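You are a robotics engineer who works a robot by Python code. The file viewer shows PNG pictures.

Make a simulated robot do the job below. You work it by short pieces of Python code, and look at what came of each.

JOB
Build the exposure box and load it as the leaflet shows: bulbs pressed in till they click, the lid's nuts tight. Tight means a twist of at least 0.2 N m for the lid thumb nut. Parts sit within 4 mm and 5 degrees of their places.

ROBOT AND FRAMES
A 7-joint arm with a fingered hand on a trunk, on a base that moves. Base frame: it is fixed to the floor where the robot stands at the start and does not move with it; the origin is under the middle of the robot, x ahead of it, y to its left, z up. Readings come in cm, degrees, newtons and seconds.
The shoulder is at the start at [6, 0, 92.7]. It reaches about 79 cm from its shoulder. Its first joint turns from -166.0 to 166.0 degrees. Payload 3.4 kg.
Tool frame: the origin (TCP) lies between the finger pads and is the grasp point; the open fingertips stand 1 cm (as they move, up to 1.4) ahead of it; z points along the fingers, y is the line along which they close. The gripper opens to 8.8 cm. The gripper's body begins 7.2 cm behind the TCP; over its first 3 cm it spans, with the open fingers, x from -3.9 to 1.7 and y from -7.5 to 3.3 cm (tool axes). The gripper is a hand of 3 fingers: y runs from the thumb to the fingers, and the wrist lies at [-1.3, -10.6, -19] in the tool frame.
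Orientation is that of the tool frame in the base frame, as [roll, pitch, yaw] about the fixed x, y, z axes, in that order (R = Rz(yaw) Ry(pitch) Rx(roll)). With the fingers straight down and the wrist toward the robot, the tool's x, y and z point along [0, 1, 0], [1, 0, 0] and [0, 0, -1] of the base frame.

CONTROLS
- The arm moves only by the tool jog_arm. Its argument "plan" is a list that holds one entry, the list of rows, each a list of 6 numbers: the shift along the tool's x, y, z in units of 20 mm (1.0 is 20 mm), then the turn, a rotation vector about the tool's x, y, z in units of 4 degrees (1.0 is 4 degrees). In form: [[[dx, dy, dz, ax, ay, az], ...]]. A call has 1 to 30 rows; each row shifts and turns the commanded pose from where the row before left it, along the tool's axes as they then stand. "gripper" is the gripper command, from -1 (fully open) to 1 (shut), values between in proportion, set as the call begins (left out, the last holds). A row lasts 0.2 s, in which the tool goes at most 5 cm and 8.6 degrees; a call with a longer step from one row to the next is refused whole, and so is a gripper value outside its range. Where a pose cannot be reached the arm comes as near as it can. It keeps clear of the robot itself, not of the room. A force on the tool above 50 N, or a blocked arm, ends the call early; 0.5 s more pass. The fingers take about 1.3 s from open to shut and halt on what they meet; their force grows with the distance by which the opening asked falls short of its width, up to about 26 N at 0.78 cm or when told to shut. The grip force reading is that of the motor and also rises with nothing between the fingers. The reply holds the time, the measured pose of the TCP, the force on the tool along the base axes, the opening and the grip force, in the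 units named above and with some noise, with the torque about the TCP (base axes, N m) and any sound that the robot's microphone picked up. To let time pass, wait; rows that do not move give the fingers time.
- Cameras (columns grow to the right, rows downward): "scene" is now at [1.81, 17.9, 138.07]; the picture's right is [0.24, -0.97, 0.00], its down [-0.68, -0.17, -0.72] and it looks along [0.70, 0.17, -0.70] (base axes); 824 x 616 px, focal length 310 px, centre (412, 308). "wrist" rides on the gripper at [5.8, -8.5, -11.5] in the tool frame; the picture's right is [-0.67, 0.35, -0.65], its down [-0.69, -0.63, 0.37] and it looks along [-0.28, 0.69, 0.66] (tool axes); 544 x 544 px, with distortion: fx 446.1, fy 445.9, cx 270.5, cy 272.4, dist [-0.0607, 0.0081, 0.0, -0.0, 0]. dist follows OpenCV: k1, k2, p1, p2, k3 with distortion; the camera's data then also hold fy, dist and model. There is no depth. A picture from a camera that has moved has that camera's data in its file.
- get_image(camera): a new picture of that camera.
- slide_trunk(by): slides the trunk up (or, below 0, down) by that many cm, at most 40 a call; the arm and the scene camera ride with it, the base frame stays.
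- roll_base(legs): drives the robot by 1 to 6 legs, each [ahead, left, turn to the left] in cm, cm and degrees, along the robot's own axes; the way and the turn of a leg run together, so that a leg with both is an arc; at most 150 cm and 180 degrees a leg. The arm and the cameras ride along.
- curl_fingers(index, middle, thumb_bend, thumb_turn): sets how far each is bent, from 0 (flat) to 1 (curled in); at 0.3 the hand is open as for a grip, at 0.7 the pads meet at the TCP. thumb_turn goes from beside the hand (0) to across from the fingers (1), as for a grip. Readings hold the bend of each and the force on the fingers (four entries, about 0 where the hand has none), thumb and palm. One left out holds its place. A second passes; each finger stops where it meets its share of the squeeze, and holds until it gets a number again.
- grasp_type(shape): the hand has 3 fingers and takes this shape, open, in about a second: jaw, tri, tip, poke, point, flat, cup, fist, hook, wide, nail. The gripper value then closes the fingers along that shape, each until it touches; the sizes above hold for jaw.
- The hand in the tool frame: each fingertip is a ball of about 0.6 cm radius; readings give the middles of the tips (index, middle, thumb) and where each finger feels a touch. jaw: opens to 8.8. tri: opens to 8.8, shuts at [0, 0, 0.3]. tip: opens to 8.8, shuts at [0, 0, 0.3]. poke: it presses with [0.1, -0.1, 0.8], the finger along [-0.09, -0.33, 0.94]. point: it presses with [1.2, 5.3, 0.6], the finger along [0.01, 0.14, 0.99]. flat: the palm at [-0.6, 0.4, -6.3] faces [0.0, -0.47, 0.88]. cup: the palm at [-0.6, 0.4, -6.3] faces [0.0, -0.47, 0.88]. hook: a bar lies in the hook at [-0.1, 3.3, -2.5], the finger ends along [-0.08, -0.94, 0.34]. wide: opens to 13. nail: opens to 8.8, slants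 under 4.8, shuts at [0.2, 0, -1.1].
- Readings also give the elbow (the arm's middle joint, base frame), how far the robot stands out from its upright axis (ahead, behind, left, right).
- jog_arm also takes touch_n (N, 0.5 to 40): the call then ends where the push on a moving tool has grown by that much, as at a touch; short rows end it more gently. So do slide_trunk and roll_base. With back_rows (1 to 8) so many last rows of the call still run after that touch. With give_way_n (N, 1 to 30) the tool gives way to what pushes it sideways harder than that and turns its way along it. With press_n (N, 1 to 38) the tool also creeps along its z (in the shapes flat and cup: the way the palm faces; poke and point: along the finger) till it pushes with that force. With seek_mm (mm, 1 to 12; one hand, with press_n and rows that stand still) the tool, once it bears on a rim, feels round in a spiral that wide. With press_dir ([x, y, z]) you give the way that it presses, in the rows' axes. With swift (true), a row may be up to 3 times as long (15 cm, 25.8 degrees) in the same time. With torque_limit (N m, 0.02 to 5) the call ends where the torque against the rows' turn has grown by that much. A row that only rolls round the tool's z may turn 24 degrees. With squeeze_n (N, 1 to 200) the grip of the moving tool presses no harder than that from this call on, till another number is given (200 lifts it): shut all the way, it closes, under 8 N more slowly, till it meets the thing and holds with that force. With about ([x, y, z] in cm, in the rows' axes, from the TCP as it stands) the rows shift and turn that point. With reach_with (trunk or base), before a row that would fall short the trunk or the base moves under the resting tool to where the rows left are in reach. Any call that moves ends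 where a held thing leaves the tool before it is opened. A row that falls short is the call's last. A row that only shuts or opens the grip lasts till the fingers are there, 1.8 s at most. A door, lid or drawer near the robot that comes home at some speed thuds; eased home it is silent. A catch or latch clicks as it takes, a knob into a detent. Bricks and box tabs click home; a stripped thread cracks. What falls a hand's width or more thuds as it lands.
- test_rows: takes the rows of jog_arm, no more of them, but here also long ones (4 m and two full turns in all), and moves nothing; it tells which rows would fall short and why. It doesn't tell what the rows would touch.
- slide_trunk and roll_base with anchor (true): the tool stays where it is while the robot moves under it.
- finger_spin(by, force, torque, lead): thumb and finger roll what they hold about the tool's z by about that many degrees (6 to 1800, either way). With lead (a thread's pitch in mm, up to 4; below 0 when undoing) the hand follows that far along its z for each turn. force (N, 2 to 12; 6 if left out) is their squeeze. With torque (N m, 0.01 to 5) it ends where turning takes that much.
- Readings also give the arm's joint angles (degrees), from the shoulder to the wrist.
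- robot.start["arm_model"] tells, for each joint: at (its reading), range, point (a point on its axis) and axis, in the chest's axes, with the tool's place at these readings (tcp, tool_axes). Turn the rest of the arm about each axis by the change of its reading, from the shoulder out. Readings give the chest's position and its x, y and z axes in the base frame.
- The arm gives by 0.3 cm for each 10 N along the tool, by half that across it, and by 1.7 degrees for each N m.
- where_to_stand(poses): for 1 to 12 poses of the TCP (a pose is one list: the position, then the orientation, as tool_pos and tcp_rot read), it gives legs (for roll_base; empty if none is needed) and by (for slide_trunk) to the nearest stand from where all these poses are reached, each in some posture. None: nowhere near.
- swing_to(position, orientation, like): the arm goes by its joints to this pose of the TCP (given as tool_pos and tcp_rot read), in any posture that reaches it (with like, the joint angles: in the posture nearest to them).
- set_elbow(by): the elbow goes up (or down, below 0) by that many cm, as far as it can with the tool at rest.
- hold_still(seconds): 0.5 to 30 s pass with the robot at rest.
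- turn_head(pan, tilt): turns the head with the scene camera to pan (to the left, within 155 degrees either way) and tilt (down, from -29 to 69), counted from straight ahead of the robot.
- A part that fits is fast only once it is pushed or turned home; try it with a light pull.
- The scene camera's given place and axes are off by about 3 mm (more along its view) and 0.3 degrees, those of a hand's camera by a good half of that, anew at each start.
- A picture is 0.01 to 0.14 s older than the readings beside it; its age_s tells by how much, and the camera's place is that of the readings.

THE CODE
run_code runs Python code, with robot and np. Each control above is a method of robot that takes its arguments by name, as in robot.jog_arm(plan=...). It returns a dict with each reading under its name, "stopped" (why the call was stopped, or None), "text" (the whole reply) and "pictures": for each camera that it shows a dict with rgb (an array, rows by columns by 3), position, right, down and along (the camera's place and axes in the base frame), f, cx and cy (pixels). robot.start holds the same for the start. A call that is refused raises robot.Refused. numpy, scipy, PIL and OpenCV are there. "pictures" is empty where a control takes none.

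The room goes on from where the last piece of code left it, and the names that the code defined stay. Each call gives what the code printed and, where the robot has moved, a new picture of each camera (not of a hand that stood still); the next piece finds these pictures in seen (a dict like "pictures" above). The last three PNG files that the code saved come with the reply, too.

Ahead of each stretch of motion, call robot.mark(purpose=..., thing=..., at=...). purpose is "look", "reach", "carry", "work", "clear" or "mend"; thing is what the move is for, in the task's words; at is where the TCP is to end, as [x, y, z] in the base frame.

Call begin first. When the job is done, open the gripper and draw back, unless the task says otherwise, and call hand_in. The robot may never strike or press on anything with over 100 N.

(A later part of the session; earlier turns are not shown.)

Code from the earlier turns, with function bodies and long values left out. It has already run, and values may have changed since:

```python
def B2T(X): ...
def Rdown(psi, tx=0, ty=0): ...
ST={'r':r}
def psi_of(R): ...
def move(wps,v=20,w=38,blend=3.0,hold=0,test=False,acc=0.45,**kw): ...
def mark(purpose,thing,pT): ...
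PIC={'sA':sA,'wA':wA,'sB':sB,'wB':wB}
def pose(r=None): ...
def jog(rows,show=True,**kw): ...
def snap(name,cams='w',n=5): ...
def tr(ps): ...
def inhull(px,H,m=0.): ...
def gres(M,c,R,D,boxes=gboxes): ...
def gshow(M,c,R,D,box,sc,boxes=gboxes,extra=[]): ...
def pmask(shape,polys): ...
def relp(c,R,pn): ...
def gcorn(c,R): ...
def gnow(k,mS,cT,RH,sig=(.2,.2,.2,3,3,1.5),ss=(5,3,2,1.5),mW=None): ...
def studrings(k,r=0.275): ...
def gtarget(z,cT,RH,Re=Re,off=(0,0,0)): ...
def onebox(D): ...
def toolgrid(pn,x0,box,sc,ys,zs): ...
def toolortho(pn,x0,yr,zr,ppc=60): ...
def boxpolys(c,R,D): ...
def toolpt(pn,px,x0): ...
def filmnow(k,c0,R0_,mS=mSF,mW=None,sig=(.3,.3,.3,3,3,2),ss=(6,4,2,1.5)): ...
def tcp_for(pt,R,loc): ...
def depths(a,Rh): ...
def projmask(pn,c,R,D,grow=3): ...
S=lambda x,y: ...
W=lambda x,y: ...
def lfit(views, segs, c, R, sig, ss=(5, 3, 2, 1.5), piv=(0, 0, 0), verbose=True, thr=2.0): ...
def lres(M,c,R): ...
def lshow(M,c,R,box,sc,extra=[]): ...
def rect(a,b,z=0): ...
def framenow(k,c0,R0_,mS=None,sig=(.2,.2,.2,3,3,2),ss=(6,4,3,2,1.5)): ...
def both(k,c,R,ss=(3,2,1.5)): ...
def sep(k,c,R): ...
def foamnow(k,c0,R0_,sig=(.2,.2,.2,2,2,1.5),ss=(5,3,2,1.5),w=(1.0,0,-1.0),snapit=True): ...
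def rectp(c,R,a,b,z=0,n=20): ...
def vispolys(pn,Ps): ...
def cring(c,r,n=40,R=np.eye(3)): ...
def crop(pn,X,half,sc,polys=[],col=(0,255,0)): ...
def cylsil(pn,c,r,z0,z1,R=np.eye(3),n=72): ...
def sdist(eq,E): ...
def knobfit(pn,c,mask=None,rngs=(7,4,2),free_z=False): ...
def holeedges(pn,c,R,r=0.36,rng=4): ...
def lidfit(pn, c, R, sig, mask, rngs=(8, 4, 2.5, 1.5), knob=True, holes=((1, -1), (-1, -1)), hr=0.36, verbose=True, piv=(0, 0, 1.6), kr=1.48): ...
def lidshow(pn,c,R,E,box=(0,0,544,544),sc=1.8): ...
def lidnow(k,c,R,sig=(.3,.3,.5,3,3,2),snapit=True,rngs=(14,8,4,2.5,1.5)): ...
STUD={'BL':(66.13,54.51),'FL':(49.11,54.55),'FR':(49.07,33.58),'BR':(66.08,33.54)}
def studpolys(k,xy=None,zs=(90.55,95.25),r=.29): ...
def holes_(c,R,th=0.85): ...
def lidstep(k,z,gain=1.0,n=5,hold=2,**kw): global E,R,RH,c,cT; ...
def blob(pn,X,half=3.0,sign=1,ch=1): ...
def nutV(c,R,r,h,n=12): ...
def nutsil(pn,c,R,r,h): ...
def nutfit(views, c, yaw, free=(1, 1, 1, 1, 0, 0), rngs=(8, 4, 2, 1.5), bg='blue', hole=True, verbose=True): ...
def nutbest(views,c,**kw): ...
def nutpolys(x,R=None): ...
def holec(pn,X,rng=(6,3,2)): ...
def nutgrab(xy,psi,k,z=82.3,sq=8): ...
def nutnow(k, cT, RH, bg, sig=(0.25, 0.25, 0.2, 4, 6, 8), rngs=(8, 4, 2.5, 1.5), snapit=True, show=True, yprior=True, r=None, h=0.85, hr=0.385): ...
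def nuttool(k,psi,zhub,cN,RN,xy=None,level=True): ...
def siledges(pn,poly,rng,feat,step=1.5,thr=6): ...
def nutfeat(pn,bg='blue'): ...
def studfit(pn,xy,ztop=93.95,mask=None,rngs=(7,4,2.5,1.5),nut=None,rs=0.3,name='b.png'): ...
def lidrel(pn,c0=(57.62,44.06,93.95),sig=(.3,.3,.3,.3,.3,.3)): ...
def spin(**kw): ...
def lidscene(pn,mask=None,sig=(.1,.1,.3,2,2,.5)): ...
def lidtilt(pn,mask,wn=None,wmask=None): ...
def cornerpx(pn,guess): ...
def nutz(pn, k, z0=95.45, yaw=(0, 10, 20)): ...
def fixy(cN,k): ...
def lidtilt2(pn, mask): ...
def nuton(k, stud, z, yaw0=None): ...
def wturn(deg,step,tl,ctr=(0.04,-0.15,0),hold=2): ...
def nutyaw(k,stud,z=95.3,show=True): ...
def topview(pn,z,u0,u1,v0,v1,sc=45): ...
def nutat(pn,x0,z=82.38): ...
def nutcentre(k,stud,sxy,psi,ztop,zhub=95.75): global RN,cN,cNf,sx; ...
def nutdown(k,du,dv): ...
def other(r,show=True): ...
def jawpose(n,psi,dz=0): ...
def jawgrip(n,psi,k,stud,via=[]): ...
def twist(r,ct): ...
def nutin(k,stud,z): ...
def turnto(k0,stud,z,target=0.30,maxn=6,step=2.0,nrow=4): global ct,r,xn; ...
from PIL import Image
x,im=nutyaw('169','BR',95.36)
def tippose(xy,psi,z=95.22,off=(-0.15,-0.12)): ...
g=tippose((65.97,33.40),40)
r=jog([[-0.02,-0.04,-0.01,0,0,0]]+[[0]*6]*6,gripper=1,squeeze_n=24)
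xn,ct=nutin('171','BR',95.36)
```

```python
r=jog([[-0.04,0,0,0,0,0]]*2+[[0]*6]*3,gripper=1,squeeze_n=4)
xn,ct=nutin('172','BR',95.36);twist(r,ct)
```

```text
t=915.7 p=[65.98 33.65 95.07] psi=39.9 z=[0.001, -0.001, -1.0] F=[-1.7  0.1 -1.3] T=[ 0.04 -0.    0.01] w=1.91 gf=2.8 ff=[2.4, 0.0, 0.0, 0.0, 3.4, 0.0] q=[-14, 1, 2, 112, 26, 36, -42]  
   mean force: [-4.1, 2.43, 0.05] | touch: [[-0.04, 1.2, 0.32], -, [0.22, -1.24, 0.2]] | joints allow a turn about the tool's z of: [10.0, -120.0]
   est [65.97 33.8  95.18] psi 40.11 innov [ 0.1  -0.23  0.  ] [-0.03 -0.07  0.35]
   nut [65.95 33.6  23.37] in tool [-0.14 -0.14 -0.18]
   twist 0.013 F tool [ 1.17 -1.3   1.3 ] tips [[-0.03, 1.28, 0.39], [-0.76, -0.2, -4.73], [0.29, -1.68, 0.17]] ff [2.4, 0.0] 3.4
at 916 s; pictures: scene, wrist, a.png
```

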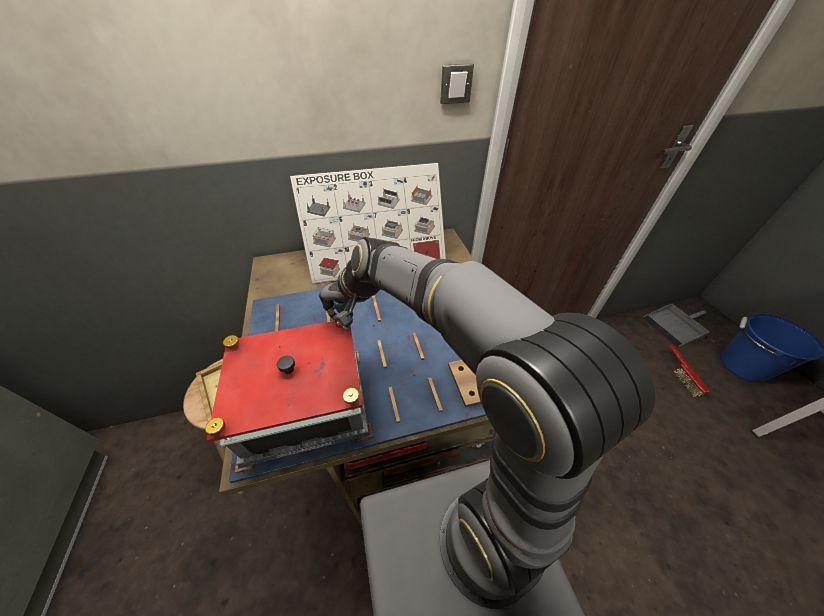

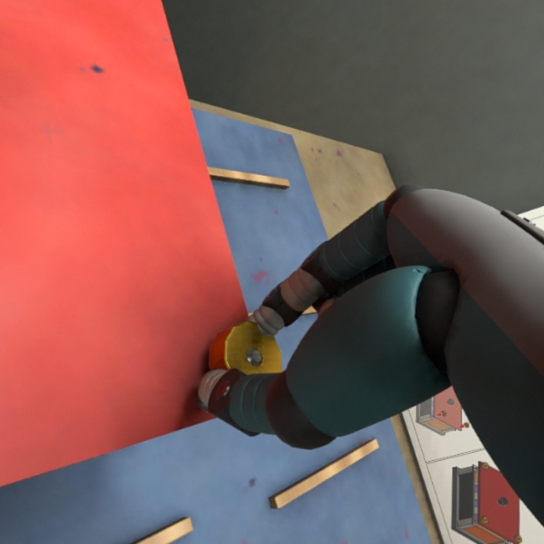

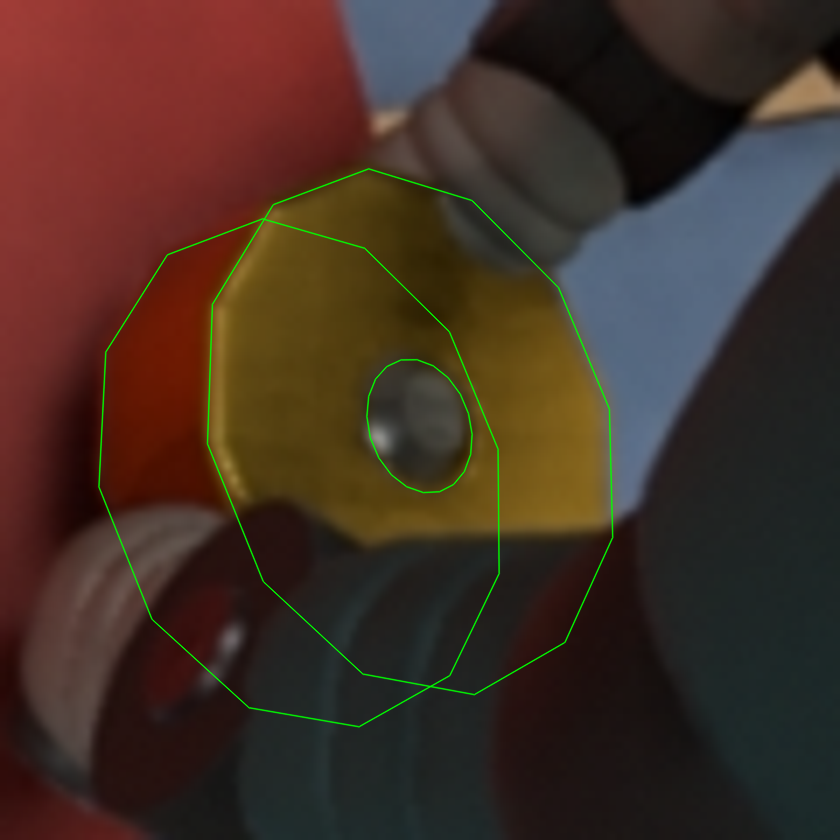

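```python
r=jog([[-0.04,0,0,0,0,0]]+[[0]*6]*3,gripper=1,squeeze_n=24)
xn,ct=nutin('173','BR',95.36);t=twist(r,ct)
F=pose()[1].T@B2T(np.array(r['contact_force'],float))
if abs(ct[0]+0.1)<0.28 and np.linalg.norm(F)<6: t=turnto('174','BR',95.36,0.28,2,2.0,4)
```

```text
t=916.7 p=[66.02 33.59 95.04] psi=39.9 z=[0.001, -0.001, -1.0] F=[-3.2  0.4  1.1] T=[0.01 0.02 0.05] w=1.70 gf=23.7 ff=[20.3, 0.1, 0.0, 0.0, 22.5, 0.0] q=[-14, 1, 2, 112, 26, 36, -42]  
   mean force: [-2.51, -0.31, 0.04] | touch: [[0.08, 1.27, 0.14], -, [0.29, -1.26, 0.21]] | joints allow a turn about the tool's z of: [10.0, -120.0]
   est [66.03 33.7  95.17] psi 40.04 innov [ 0.03 -0.11 -0.03] [-0.02 -0.05  0.2 ]
   nut [65.98 33.55 24.62] in tool [-0.08 -0.14 -0.19]
   twist 0.055 F tool [ 2.34 -2.24 -1.1 ] tips [[0.04, 1.12, 0.2], [-0.73, -0.2, -4.93], [0.36, -1.62, 0.25]] ff [20.3, 0.1] 22.5 
   twist 0.055 F tool [ 2.34 -2.24 -1.1 ] tips [[0.04, 1.12, 0.2], [-0.73, -0.2, -4.93], [0.36, -1.62, 0.25]] ff [20.3, 0.1] 22.5 
t=918.0 p=[66.   33.65 95.05] psi=32.4 z=[-0.005, -0.001, -1.0] F=[-4.4  2.8 -0.5] T=[ 0.   -0.02  0.08] w=1.67 gf=23.7 ff=[21.0, 0.0, 0.1, 0.1, 22.9, 0.0] q=[-15, 0, 2, 113, 17, 33, -27]  
   touch: [[0.11, 1.09, 0.21], -, [0.1, -1.26, 0.18]] | joints allow a turn about the tool's z of: [0.0, -120.0]
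   est [66.01 33.67 95.1 ] psi 32.39 innov [-0.02 -0.03 -0.07] [ 0.23  0.16 -0.35]
   nut [65.9  33.49 24.76] in tool [-0.1  -0.19 -0.26]
   twist 0.091 F tool [ 4.77 -2.2   0.52] tips [[0.04, 1.12, 0.2], [-0.73, -0.2, -4.93], [0.13, -1.61, 0.19]] ff [21.0, 0.0] 22.9 
t=919.4 p=[66.09 33.67 95.18] psi=24.3 z=[-0.001, 0.003, -1.0] F=[-3.7  3.8 -0.2] T=[ 0.01 -0.01  0.1 ] w=1.70 gf=24.2 ff=[21.2, 0.0, 0.1, 0.1, 23.4, 0.0] q=[-16, -1, 4, 114, 6, 30, -9]  
   touch: [[0.18, 1.05, 0.19], -, [-0.08, -1.24, 0.26]] | joints allow a turn about the tool's z of: [0.0, -130.0]
   est [66.1  33.71 95.18] psi 24.33 innov [0.09 0.04 0.08] [-0.25  0.13  0.06]
   nut [66.04 33.47 24.27] in tool [-0.19 -0.16 -0.18]
   twist 0.111 F tool [ 5.01 -1.84  0.22] tips [[0.21, 1.16, 0.15], [-0.73, -0.2, -4.93], [-0.1, -1.55, 0.17]] ff [21.2, 0.0] 23.4
at 919 s; pictures: scene, wrist, a.png
```

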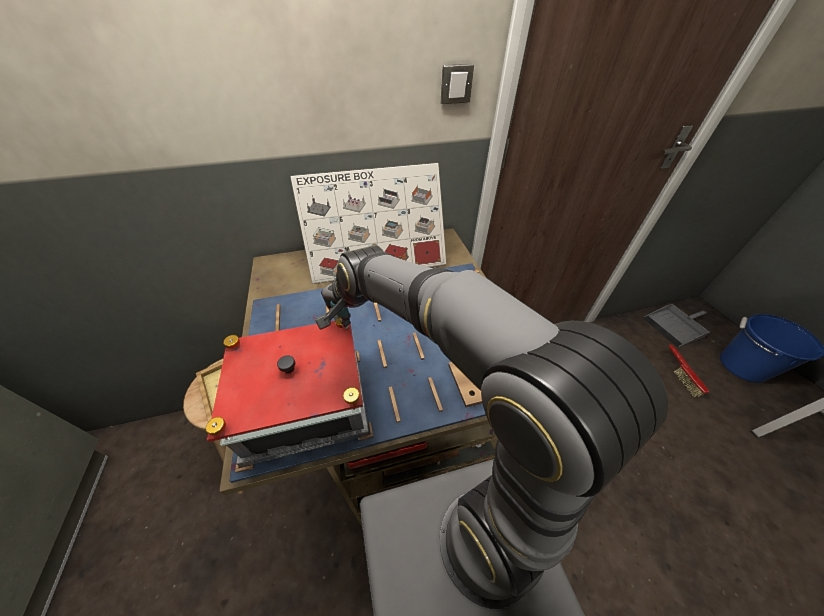

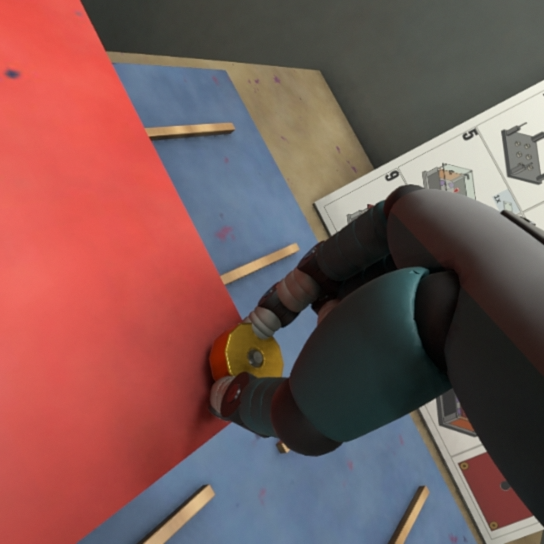

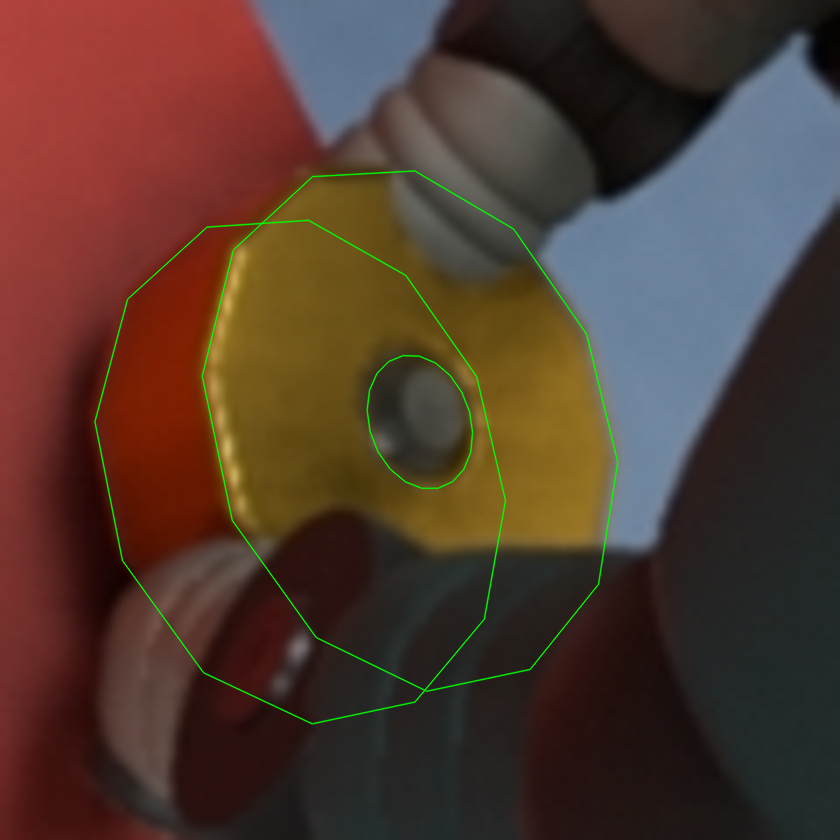

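```python
t=turnto('175','BR',95.36,0.28,2,2.0,4)
```

```text
twist 0.111 F tool [ 5.01 -1.84  0.22] tips [[0.21, 1.16, 0.15], [-0.73, -0.2, -4.93], [-0.1, -1.55, 0.17]] ff [21.2, 0.0] 23.4 
t=920.7 p=[66.12 33.66 95.18] psi=16.7 z=[-0.003, 0.003, -1.0] F=[-3.4  3.7  0.6] T=[0.04 0.06 0.23] w=1.56 gf=24.0 ff=[23.8, 0.1, 0.0, 0.0, 23.3, 0.0] q=[-16, -1, 6, 114, -6, 30, 9]  
   touch: [[0.09, 1.12, 0.34], -, [-0.13, -1.32, 0.17]] | joints allow a turn about the tool's z of: [130.0, 0.0]
   est [66.11 33.68 95.15] psi 16.68 innov [ 0.01 -0.03 -0.02] [ 0.1  -0.05 -0.35]
   nut [66.01 33.48 22.  ] in tool [-0.16 -0.16 -0.21]
   twist 0.241 F tool [ 4.56 -2.23 -0.59] tips [[0.13, 1.07, 0.19], [-0.73, -0.2, -4.93], [-0.21, -1.72, 0.19]] ff [23.8, 0.1] 23.3 
t=921.9 p=[66.2  33.69 95.24] psi=8.6 z=[0.002, 0.0, -1.0] F=[-2.2  3.2 -0.3] T=[0.   0.01 0.25] w=1.57 gf=24.4 ff=[23.6, 0.1, 0.1, 0.0, 24.8, 0.0] q=[-17, -1, 8, 114, -17, 32, 28]  
   touch: [[0.13, 1.12, 0.23], -, [0.0, -1.36, 0.19]] | joints allow a turn about the tool's z of: [120.0, 0.0]
   est [66.17 33.64 95.2 ] psi 8.66 innov [ 0.06 -0.05  0.05] [-0.22 -0.08  0.02]
   nut [66.01 33.55 15.91] in tool [-0.06 -0.17 -0.16]
   twist 0.257 F tool [ 3.5  -1.74  0.3 ] tips [[0.13, 1.07, 0.19], [-0.73, -0.2, -4.93], [-0.09, -1.72, 0.2]] ff [23.6, 0.1] 24.8
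at 922 s; pictures: scene, wrist, a.png
```

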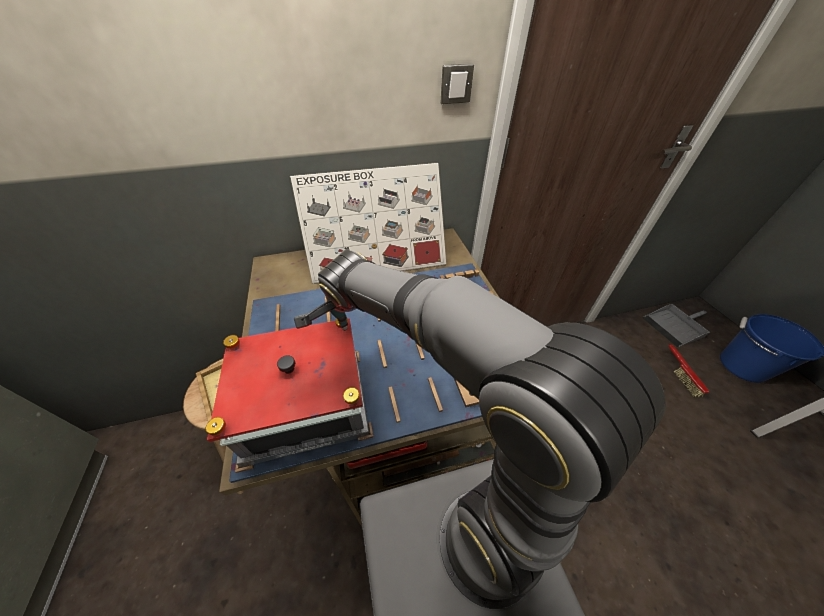

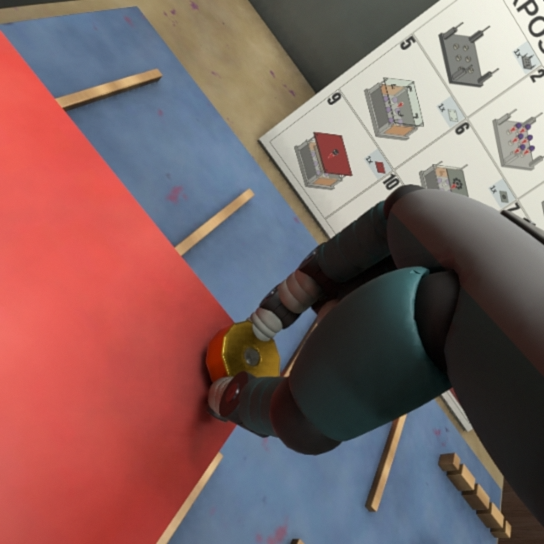

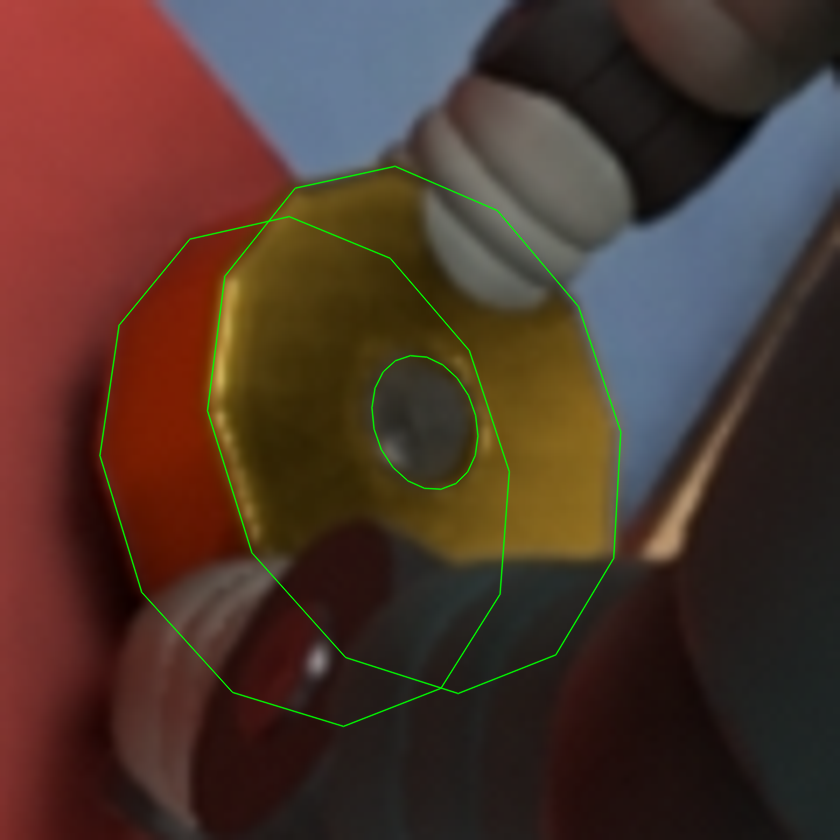

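```python
r=jog([[0,0,0,0,0,0.5]]*4,torque_limit=0.1,about=[float(ct[0]),float(ct[1]),0])
xn,ct=nutin('176','BR',95.36);t=twist(r,ct)
```

```text
t=923.2 p=[66.21 33.52 95.19] psi=0.7 z=[0.002, 0.0, -1.0] F=[-4.3 -0.4  1.7] T=[-0.02 -0.    0.22] w=1.59 gf=23.6 ff=[21.3, 0.0, 0.0, 0.1, 25.4, 0.1] q=[-18, 0, 9, 113, -27, 36, 44]  
   touch: [[0.11, 1.14, 0.19], -, [0.11, -1.43, 0.14]] | joints allow a turn about the tool's z of: [120.0, -10.0]
   est [66.2  33.56 95.14] psi 0.73 innov [ 0.02 -0.07 -0.05] [ 0.   -0.13 -0.07]
   nut [65.99 33.56  6.56] in tool [-0.   -0.2  -0.22]
   twist 0.219 F tool [-0.33 -4.35 -1.71] tips [[0.13, 1.07, 0.19], [-0.73, -0.2, -4.93], [-0.03, -1.76, 0.13]] ff [21.3, 0.0] 25.4
at 923 s; pictures: scene, wrist, a.png
```

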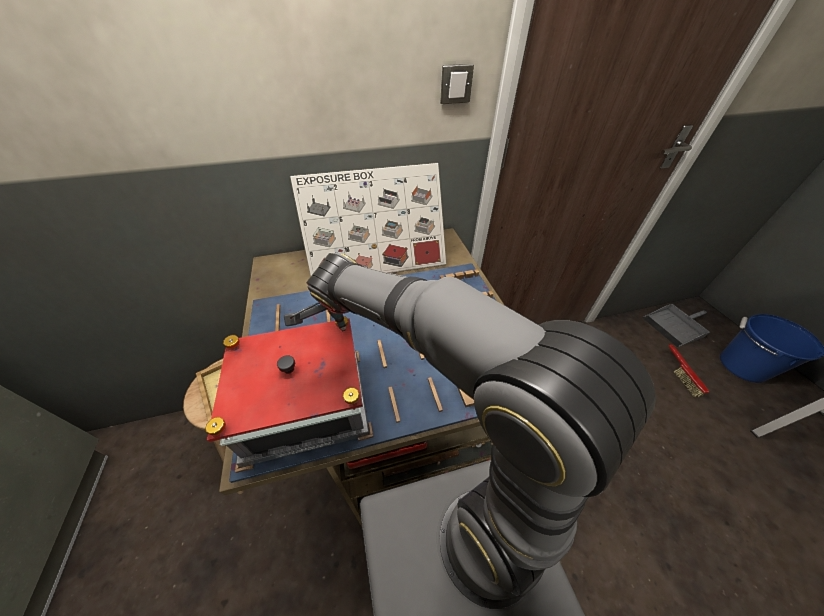

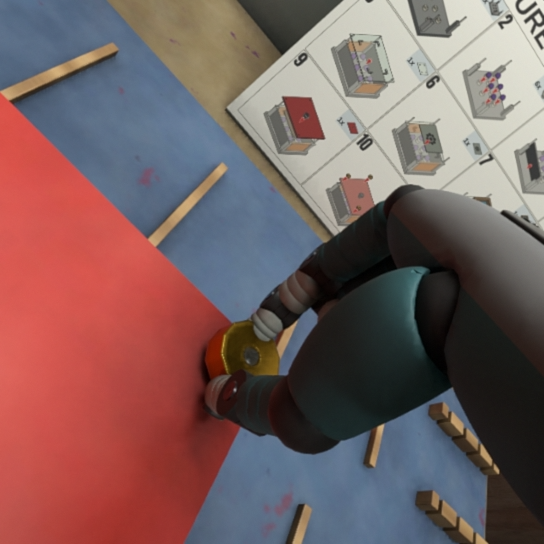

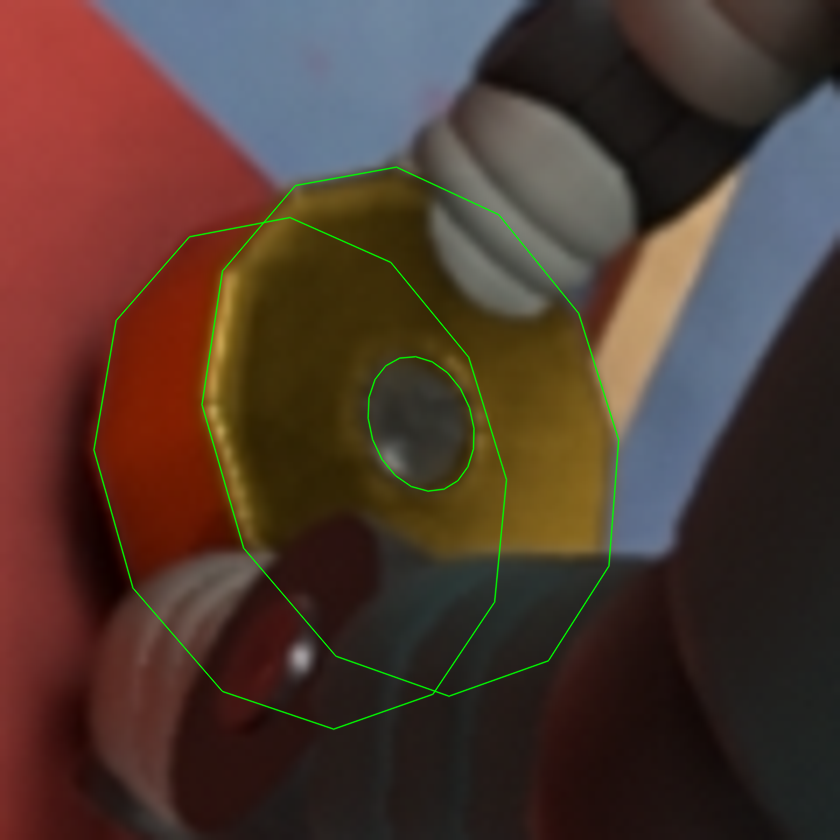

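```python
def turn1(k,stud,z,deg=8,dx=0.,dy=0.,tl=0.1):
    global r,xn,ct
    n=max(int(round(deg/2)),1)
    r=jog([[dx/2/n,dy/2/n,0,0,0,deg/n/4]]*n,torque_limit=tl,about=[float(ct[0]),float(ct[1]),0])
    xn,ct=nutin(k,stud,z);return twist(r,ct)
t=turn1('177','BR',95.36,10,dx=0.05,dy=-0.12)
```

```text
t=925.0 p=[66.16 33.49 95.2 ] psi=-9.2 z=[0.007, 0.001, -1.0] F=[-1.6  1.4  0.6] T=[ 0.02 -0.03  0.28] w=1.50 gf=24.0 ff=[22.2, 0.0, 0.1, 0.0, 23.5, 0.0] q=[-19, 1, 10, 112, -35, 42, 60]  
   touch: [[0.01, 1.02, 0.26], -, [0.23, -1.3, 0.27]] | joints allow a turn about the tool's z of: [110.0, -20.0]
   est [66.1  33.54 95.22] psi -9.22 innov [ 0.02 -0.08  0.08] [-0.31  0.14 -0.05]
   nut [66.   33.56 27.12] in tool [ 0.   -0.1  -0.14]
   twist 0.281 F tool [ 1.09 -1.79 -0.61] tips [[-0.01, 1.09, 0.24], [-0.73, -0.2, -4.93], [0.07, -1.75, 0.14]] ff [22.2, 0.0] 23.5
at 925 s; pictures: scene, wrist, a.png
```

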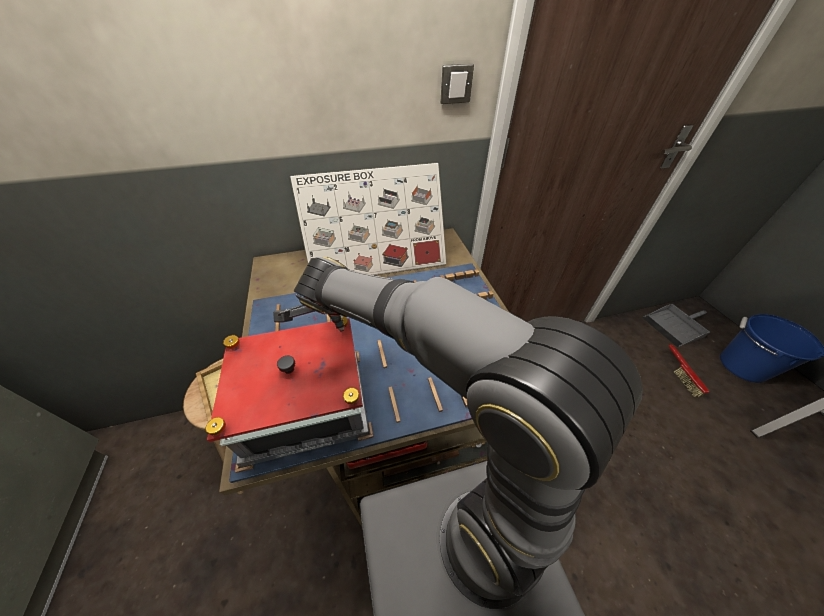

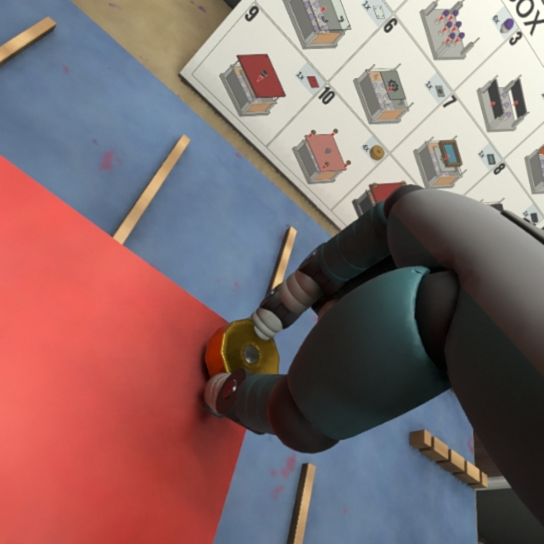

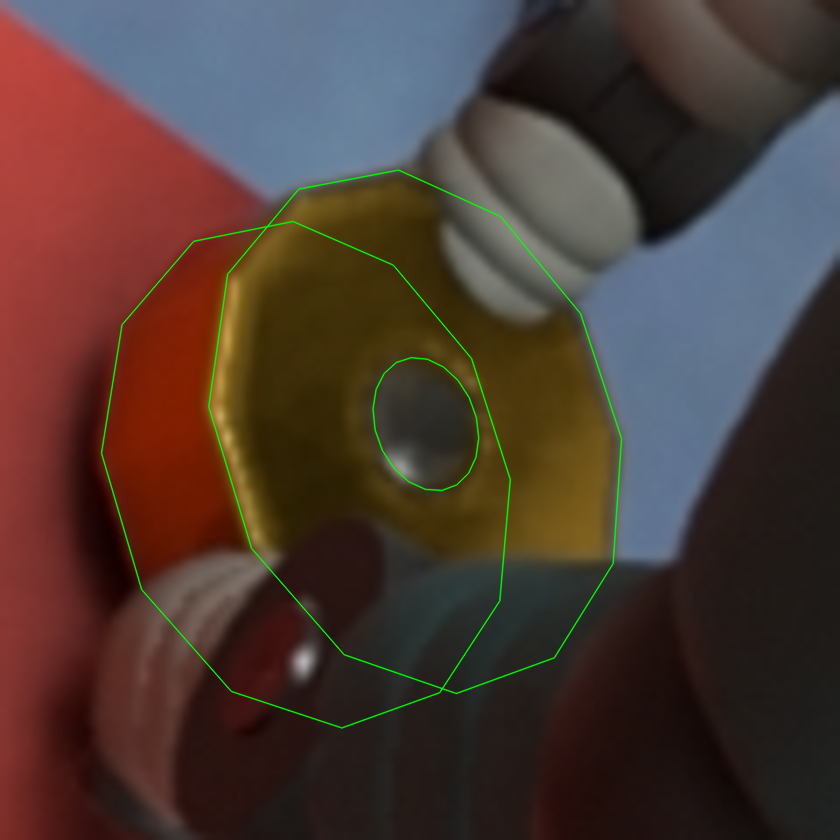

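```python
t=turn1('178','BR',95.36,10,dx=0.04,dy=-0.05,tl=0.08)
```

```text
t=926.4 p=[66.14 33.45 95.23] psi=-19.0 z=[0.002, -0.001, -1.0] F=[-2.3 -0.9  0. ] T=[-0.01  0.01  0.34] w=1.44 gf=24.3 ff=[21.9, 0.1, 0.1, 0.0, 24.1, 0.2] q=[-21, 4, 11, 109, -39, 50, 73]  
   touch: [[-0.05, 1.17, 0.26], -, [0.22, -1.4, 0.18]] | joints allow a turn about the tool's z of: [100.0, -30.0]
   est [66.15 33.46 95.21] psi -19.09 innov [ 0.1  -0.12 -0.02] [ 0.26 -0.17 -0.13]
   nut [66.05 33.53 16.42] in tool [ 0.03 -0.12 -0.15]
   twist 0.338 F tool [-1.64 -1.89 -0.  ] tips [[-0.01, 1.09, 0.24], [-0.73, -0.2, -4.93], [0.07, -1.75, 0.14]] ff [21.9, 0.1] 24.1
at 926 s; pictures: scene, wrist, a.png
```

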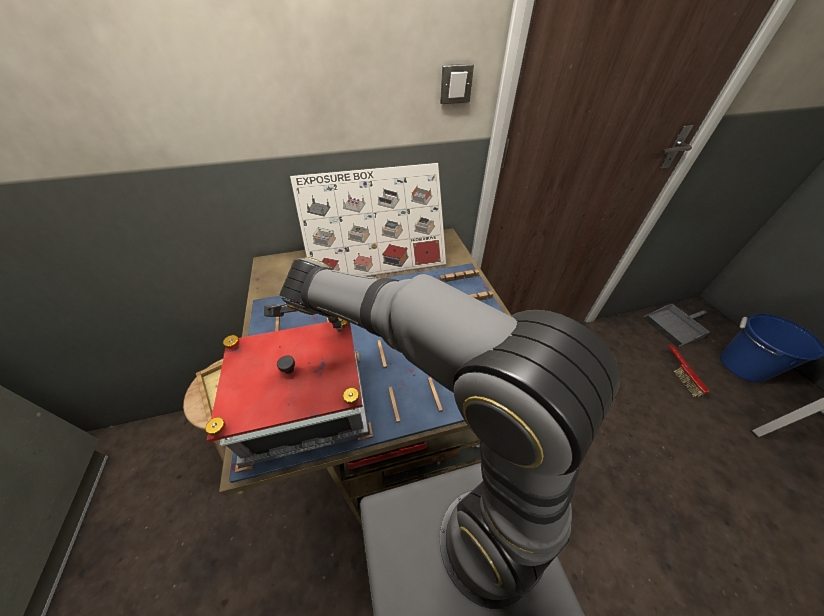

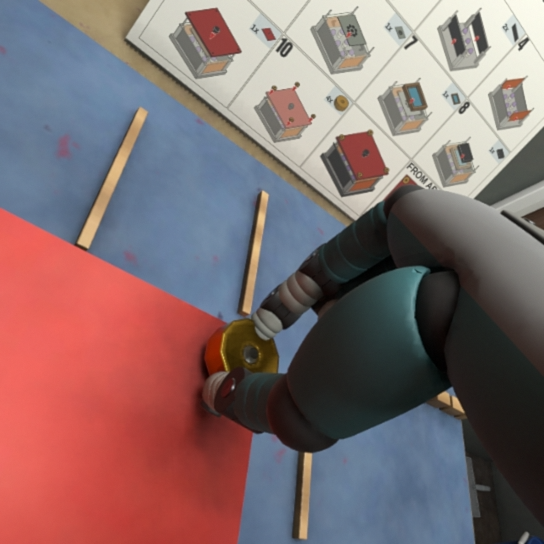

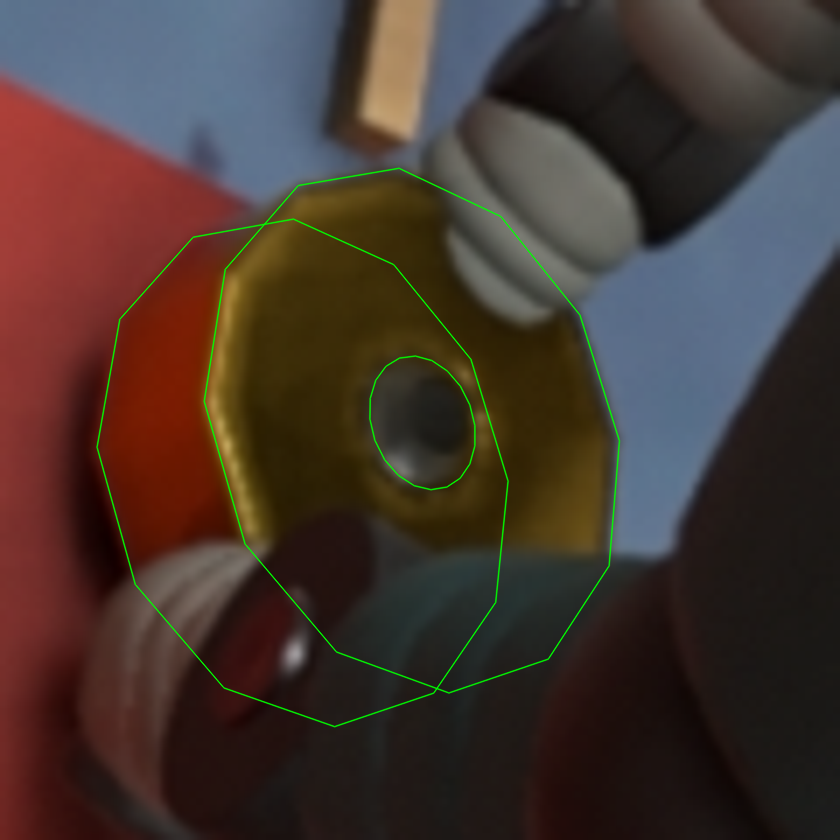

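```python
p0,R0=pose()
gB=tippose(STUD['BL'],75,96.9,off=(-0.03,-0.15))
print(tr([(p0+[0,0,2.3],R0),(np.array([66.1,44,97.8]),Rdown(30)),gB,tippose(STUD['BL'],75),tippose(STUD['BL'],40),tippose(STUD['BL'],10),tippose(STUD['BL'],-20)]))
mark('clear','lid thumb nut',p0+[0,0,2.3])
r=jog([[0]*6]*3,gripper=-0.12)
print(r['fingertips'],r.get('sound'))
if not r['stopped'] and r['grip_width']>3.5:
    mark('reach','lid thumb nut',gB[0])
    r=move([(p0+[0,0,2.4],R0),(np.array([66.1,52.5,97.7]),Rdown(66)),gB],v=12,w=38,blend=1.5,hold=1)
    xn,ct=nutin('179','BL',95.39)
```

```text
every row is in reach
t=929.0 p=[66.22 33.5  95.17] psi=-19.7 z=[0.001, -0.002, -1.0] F=[-0.  -0.1 -0.6] T=[ 0.02 -0.03  0.05] w=4.97 gf=0.1 ff=[0.0, 0.0, 0.1, 0.1, 0.0, 0.0] q=[-21, 4, 11, 108, -40, 50, 73]  
   mean force: [-0.37, -0.36, 0.01] | joints allow a turn about the tool's z of: [100.0, -30.0]
   est [66.18 33.49 95.18] psi -19.39 innov [ 0.04  0.05 -0.05] [ 0.02 -0.05  0.6 ]
[[0.02, 3.02, 0.33], [-0.72, -0.32, -3.97], [0.03, -3.26, 0.22]] None
t=932.7 p=[66.3  54.71 97.  ] psi=74.7 z=[0.001, -0.002, -1.0] F=[-0.7  1.2  0.4] T=[ 0.01 -0.01 -0.03] w=4.97 gf=0.0 ff=[0.1, 0.0, 0.0, 0.0, 0.0, 0.0] q=[-14, 33, 33, 70, 5, 51, -40]  
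   joints allow a turn about the tool's z of: [110.0, -40.0]
   est [66.28 54.71 96.93] psi 74.77 innov [0.17 0.08 0.04] [ 0.12 -0.1   0.3 ]
   nut [66.29 54.5  19.35] in tool [-0.06 -0.2   1.54]
at 933 s; pictures: scene, wrist, a.png
```

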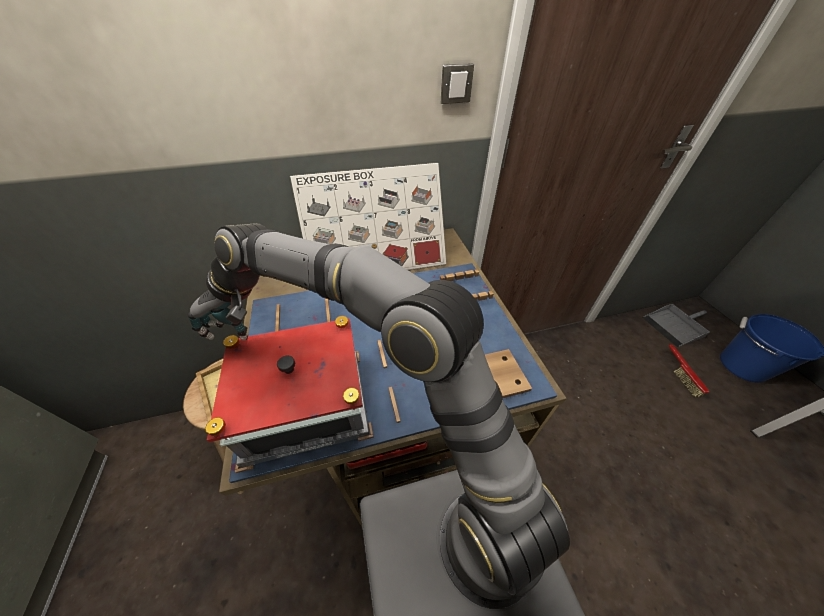

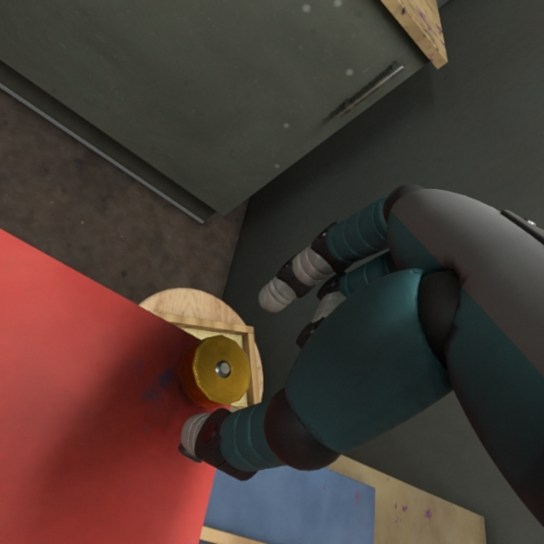

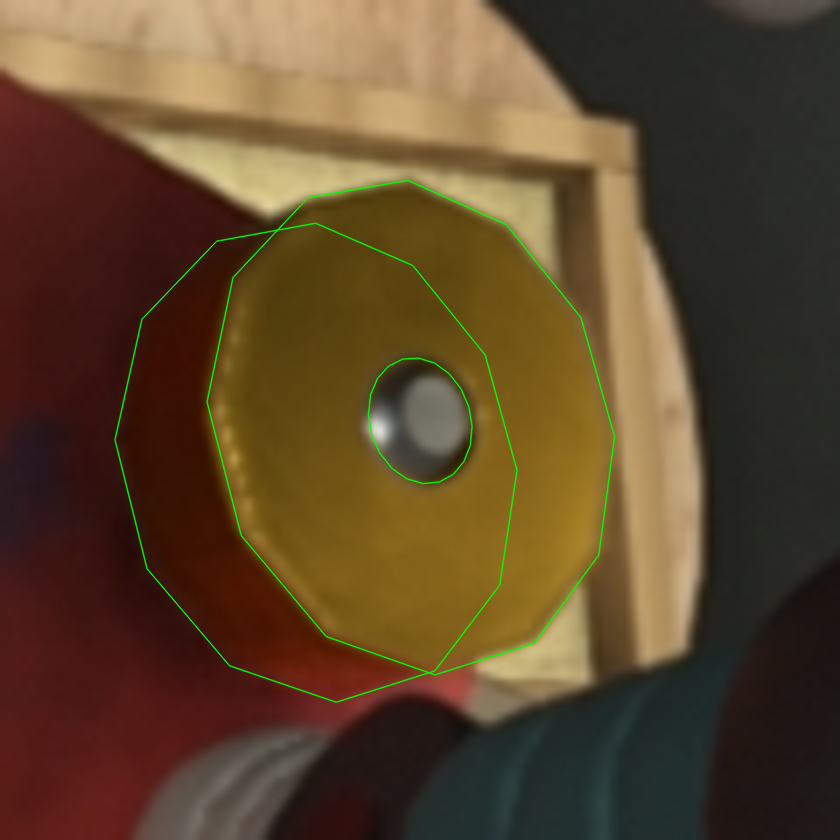

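```python
gB=tippose(xn,68,95.23,off=(0.0,-0.15))
mark('reach','lid thumb nut',gB[0])
r=move([gB],v=5,w=25,hold=1,gripper=0.1)
xn,ct=nutin('180','BL',95.39);print(r['fingertips'],r['contact_force'])
```

```text
t=934.3 p=[66.45 54.7  95.24] psi=67.9 z=[-0.002, 0.005, -1.0] F=[-0.1  0.  -0.3] T=[ 0.03 -0.02 -0.03] w=3.98 gf=0.1 ff=[0.0, 0.0, 0.0, 0.0, 0.0, 0.0] q=[-15, 31, 30, 75, 4, 44, -33]  
   joints allow a turn about the tool's z of: [110.0, -50.0]
   est [66.37 54.62 95.25] psi 67.96 innov [ 0.07 -0.03  0.04] [-0.21  0.21  0.09]
   nut [66.26 54.47 18.36] in tool [ 0.05 -0.18 -0.14]
[[0.01, 2.42, 0.24], [-0.72, -0.32, -3.97], [0.03, -2.66, 0.28]] [-0.1, 0.0, -0.3]
at 934 s; pictures: scene, wrist, a.png
```

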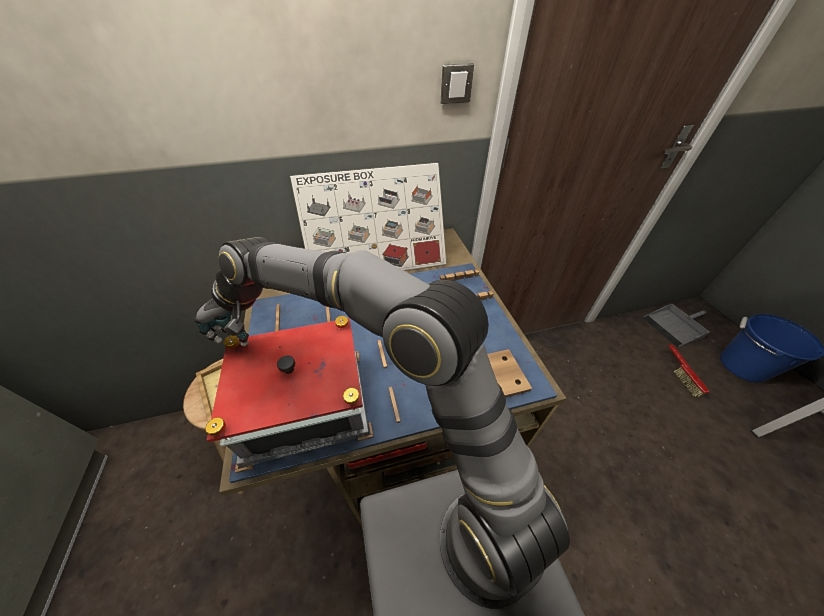

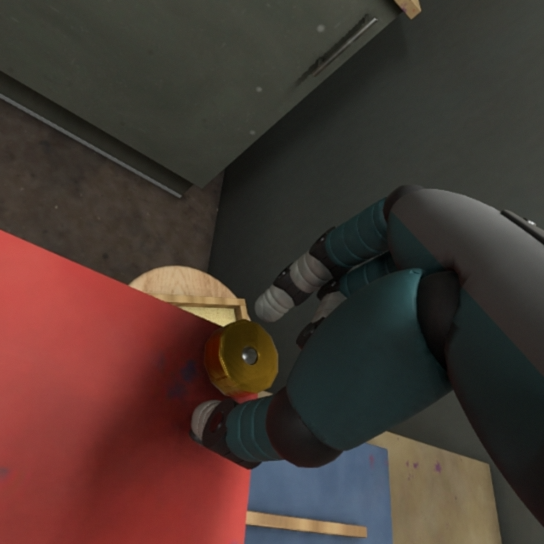

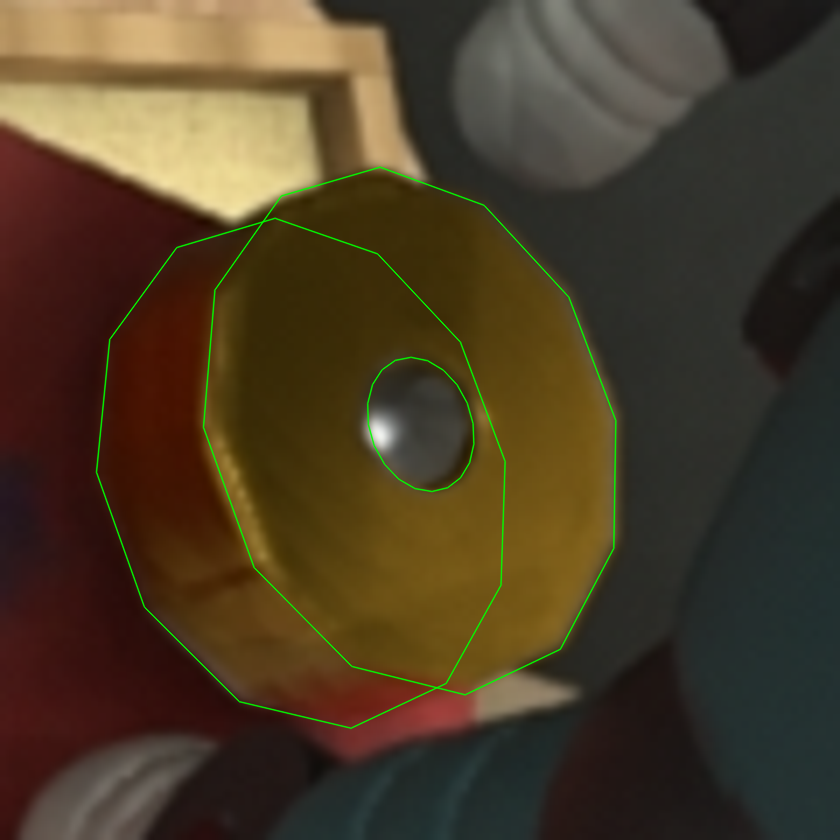

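```python
mark('work','lid thumb nut',gB[0])
r=jog([[0.02,0,0,0,0,0]]+[[0]*6]*4,gripper=1,squeeze_n=24)
xn,ct=nutin('181','BL',95.39);t=twist(r,ct)
F=pose()[1].T@B2T(np.array(r['contact_force'],float))
if abs(ct[0])<0.3 and np.linalg.norm(F)<6: t=turn1('182','BL',95.39,18,tl=0.15)
```

```text
t=937.2 p=[66.44 54.5  95.09] psi=67.9 z=[-0.003, 0.003, -1.0] F=[ 0.5 -1.4  0.4] T=[ 0.03 -0.03  0.03] w=1.85 gf=23.2 ff=[21.4, 0.1, 0.0, 0.1, 21.6, 0.0] q=[-15, 31, 30, 76, 4, 44, -33]  
   mean force: [0.15, -0.73, -0.3] | touch: [[-0.01, 1.06, 0.34], -, [0.06, -1.42, 0.23]] | joints allow a turn about the tool's z of: [110.0, -50.0]
   est [66.33 54.63 95.24] psi 67.94 innov [-0.   -0.03 -0.04] [-0.1   0.14  0.05]
   nut [66.25 54.48 14.59] in tool [ 0.02 -0.16 -0.15]
   twist 0.028 F tool [-0.94 -1.09 -0.4 ] tips [[0.13, 1.4, 0.3], [-0.71, -0.19, -4.93], [0.02, -1.66, 0.21]] ff [21.4, 0.1] 21.6 
t=940.0 p=[66.45 54.45 95.13] psi=49.9 z=[-0.004, 0.003, -1.0] F=[ 1.4 -0.8  0.2] T=[ 0.02 -0.04  0.06] w=1.82 gf=24.9 ff=[21.7, 0.0, 0.0, 0.1, 21.6, 0.0] q=[-25, 26, 20, 81, -4, 38, -8]  
   touch: [[-0.03, 1.08, 0.27], -, [0.12, -1.46, 0.24]] | joints allow a turn about the tool's z of: [90.0, -60.0]
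   est [66.43 54.52 95.2 ] psi 49.89 innov [ 0.09 -0.11 -0.04] [0.05 0.03 0.06]
   nut [66.27 54.39 23.29] in tool [ 0.04 -0.2  -0.19]
   twist 0.057 F tool [-1.62  0.31 -0.21] tips [[0.13, 1.4, 0.3], [-0.71, -0.19, -4.93], [0.02, -1.66, 0.21]] ff [21.7, 0.0] 21.6
at 940 s; pictures: scene, wrist, a.png
```

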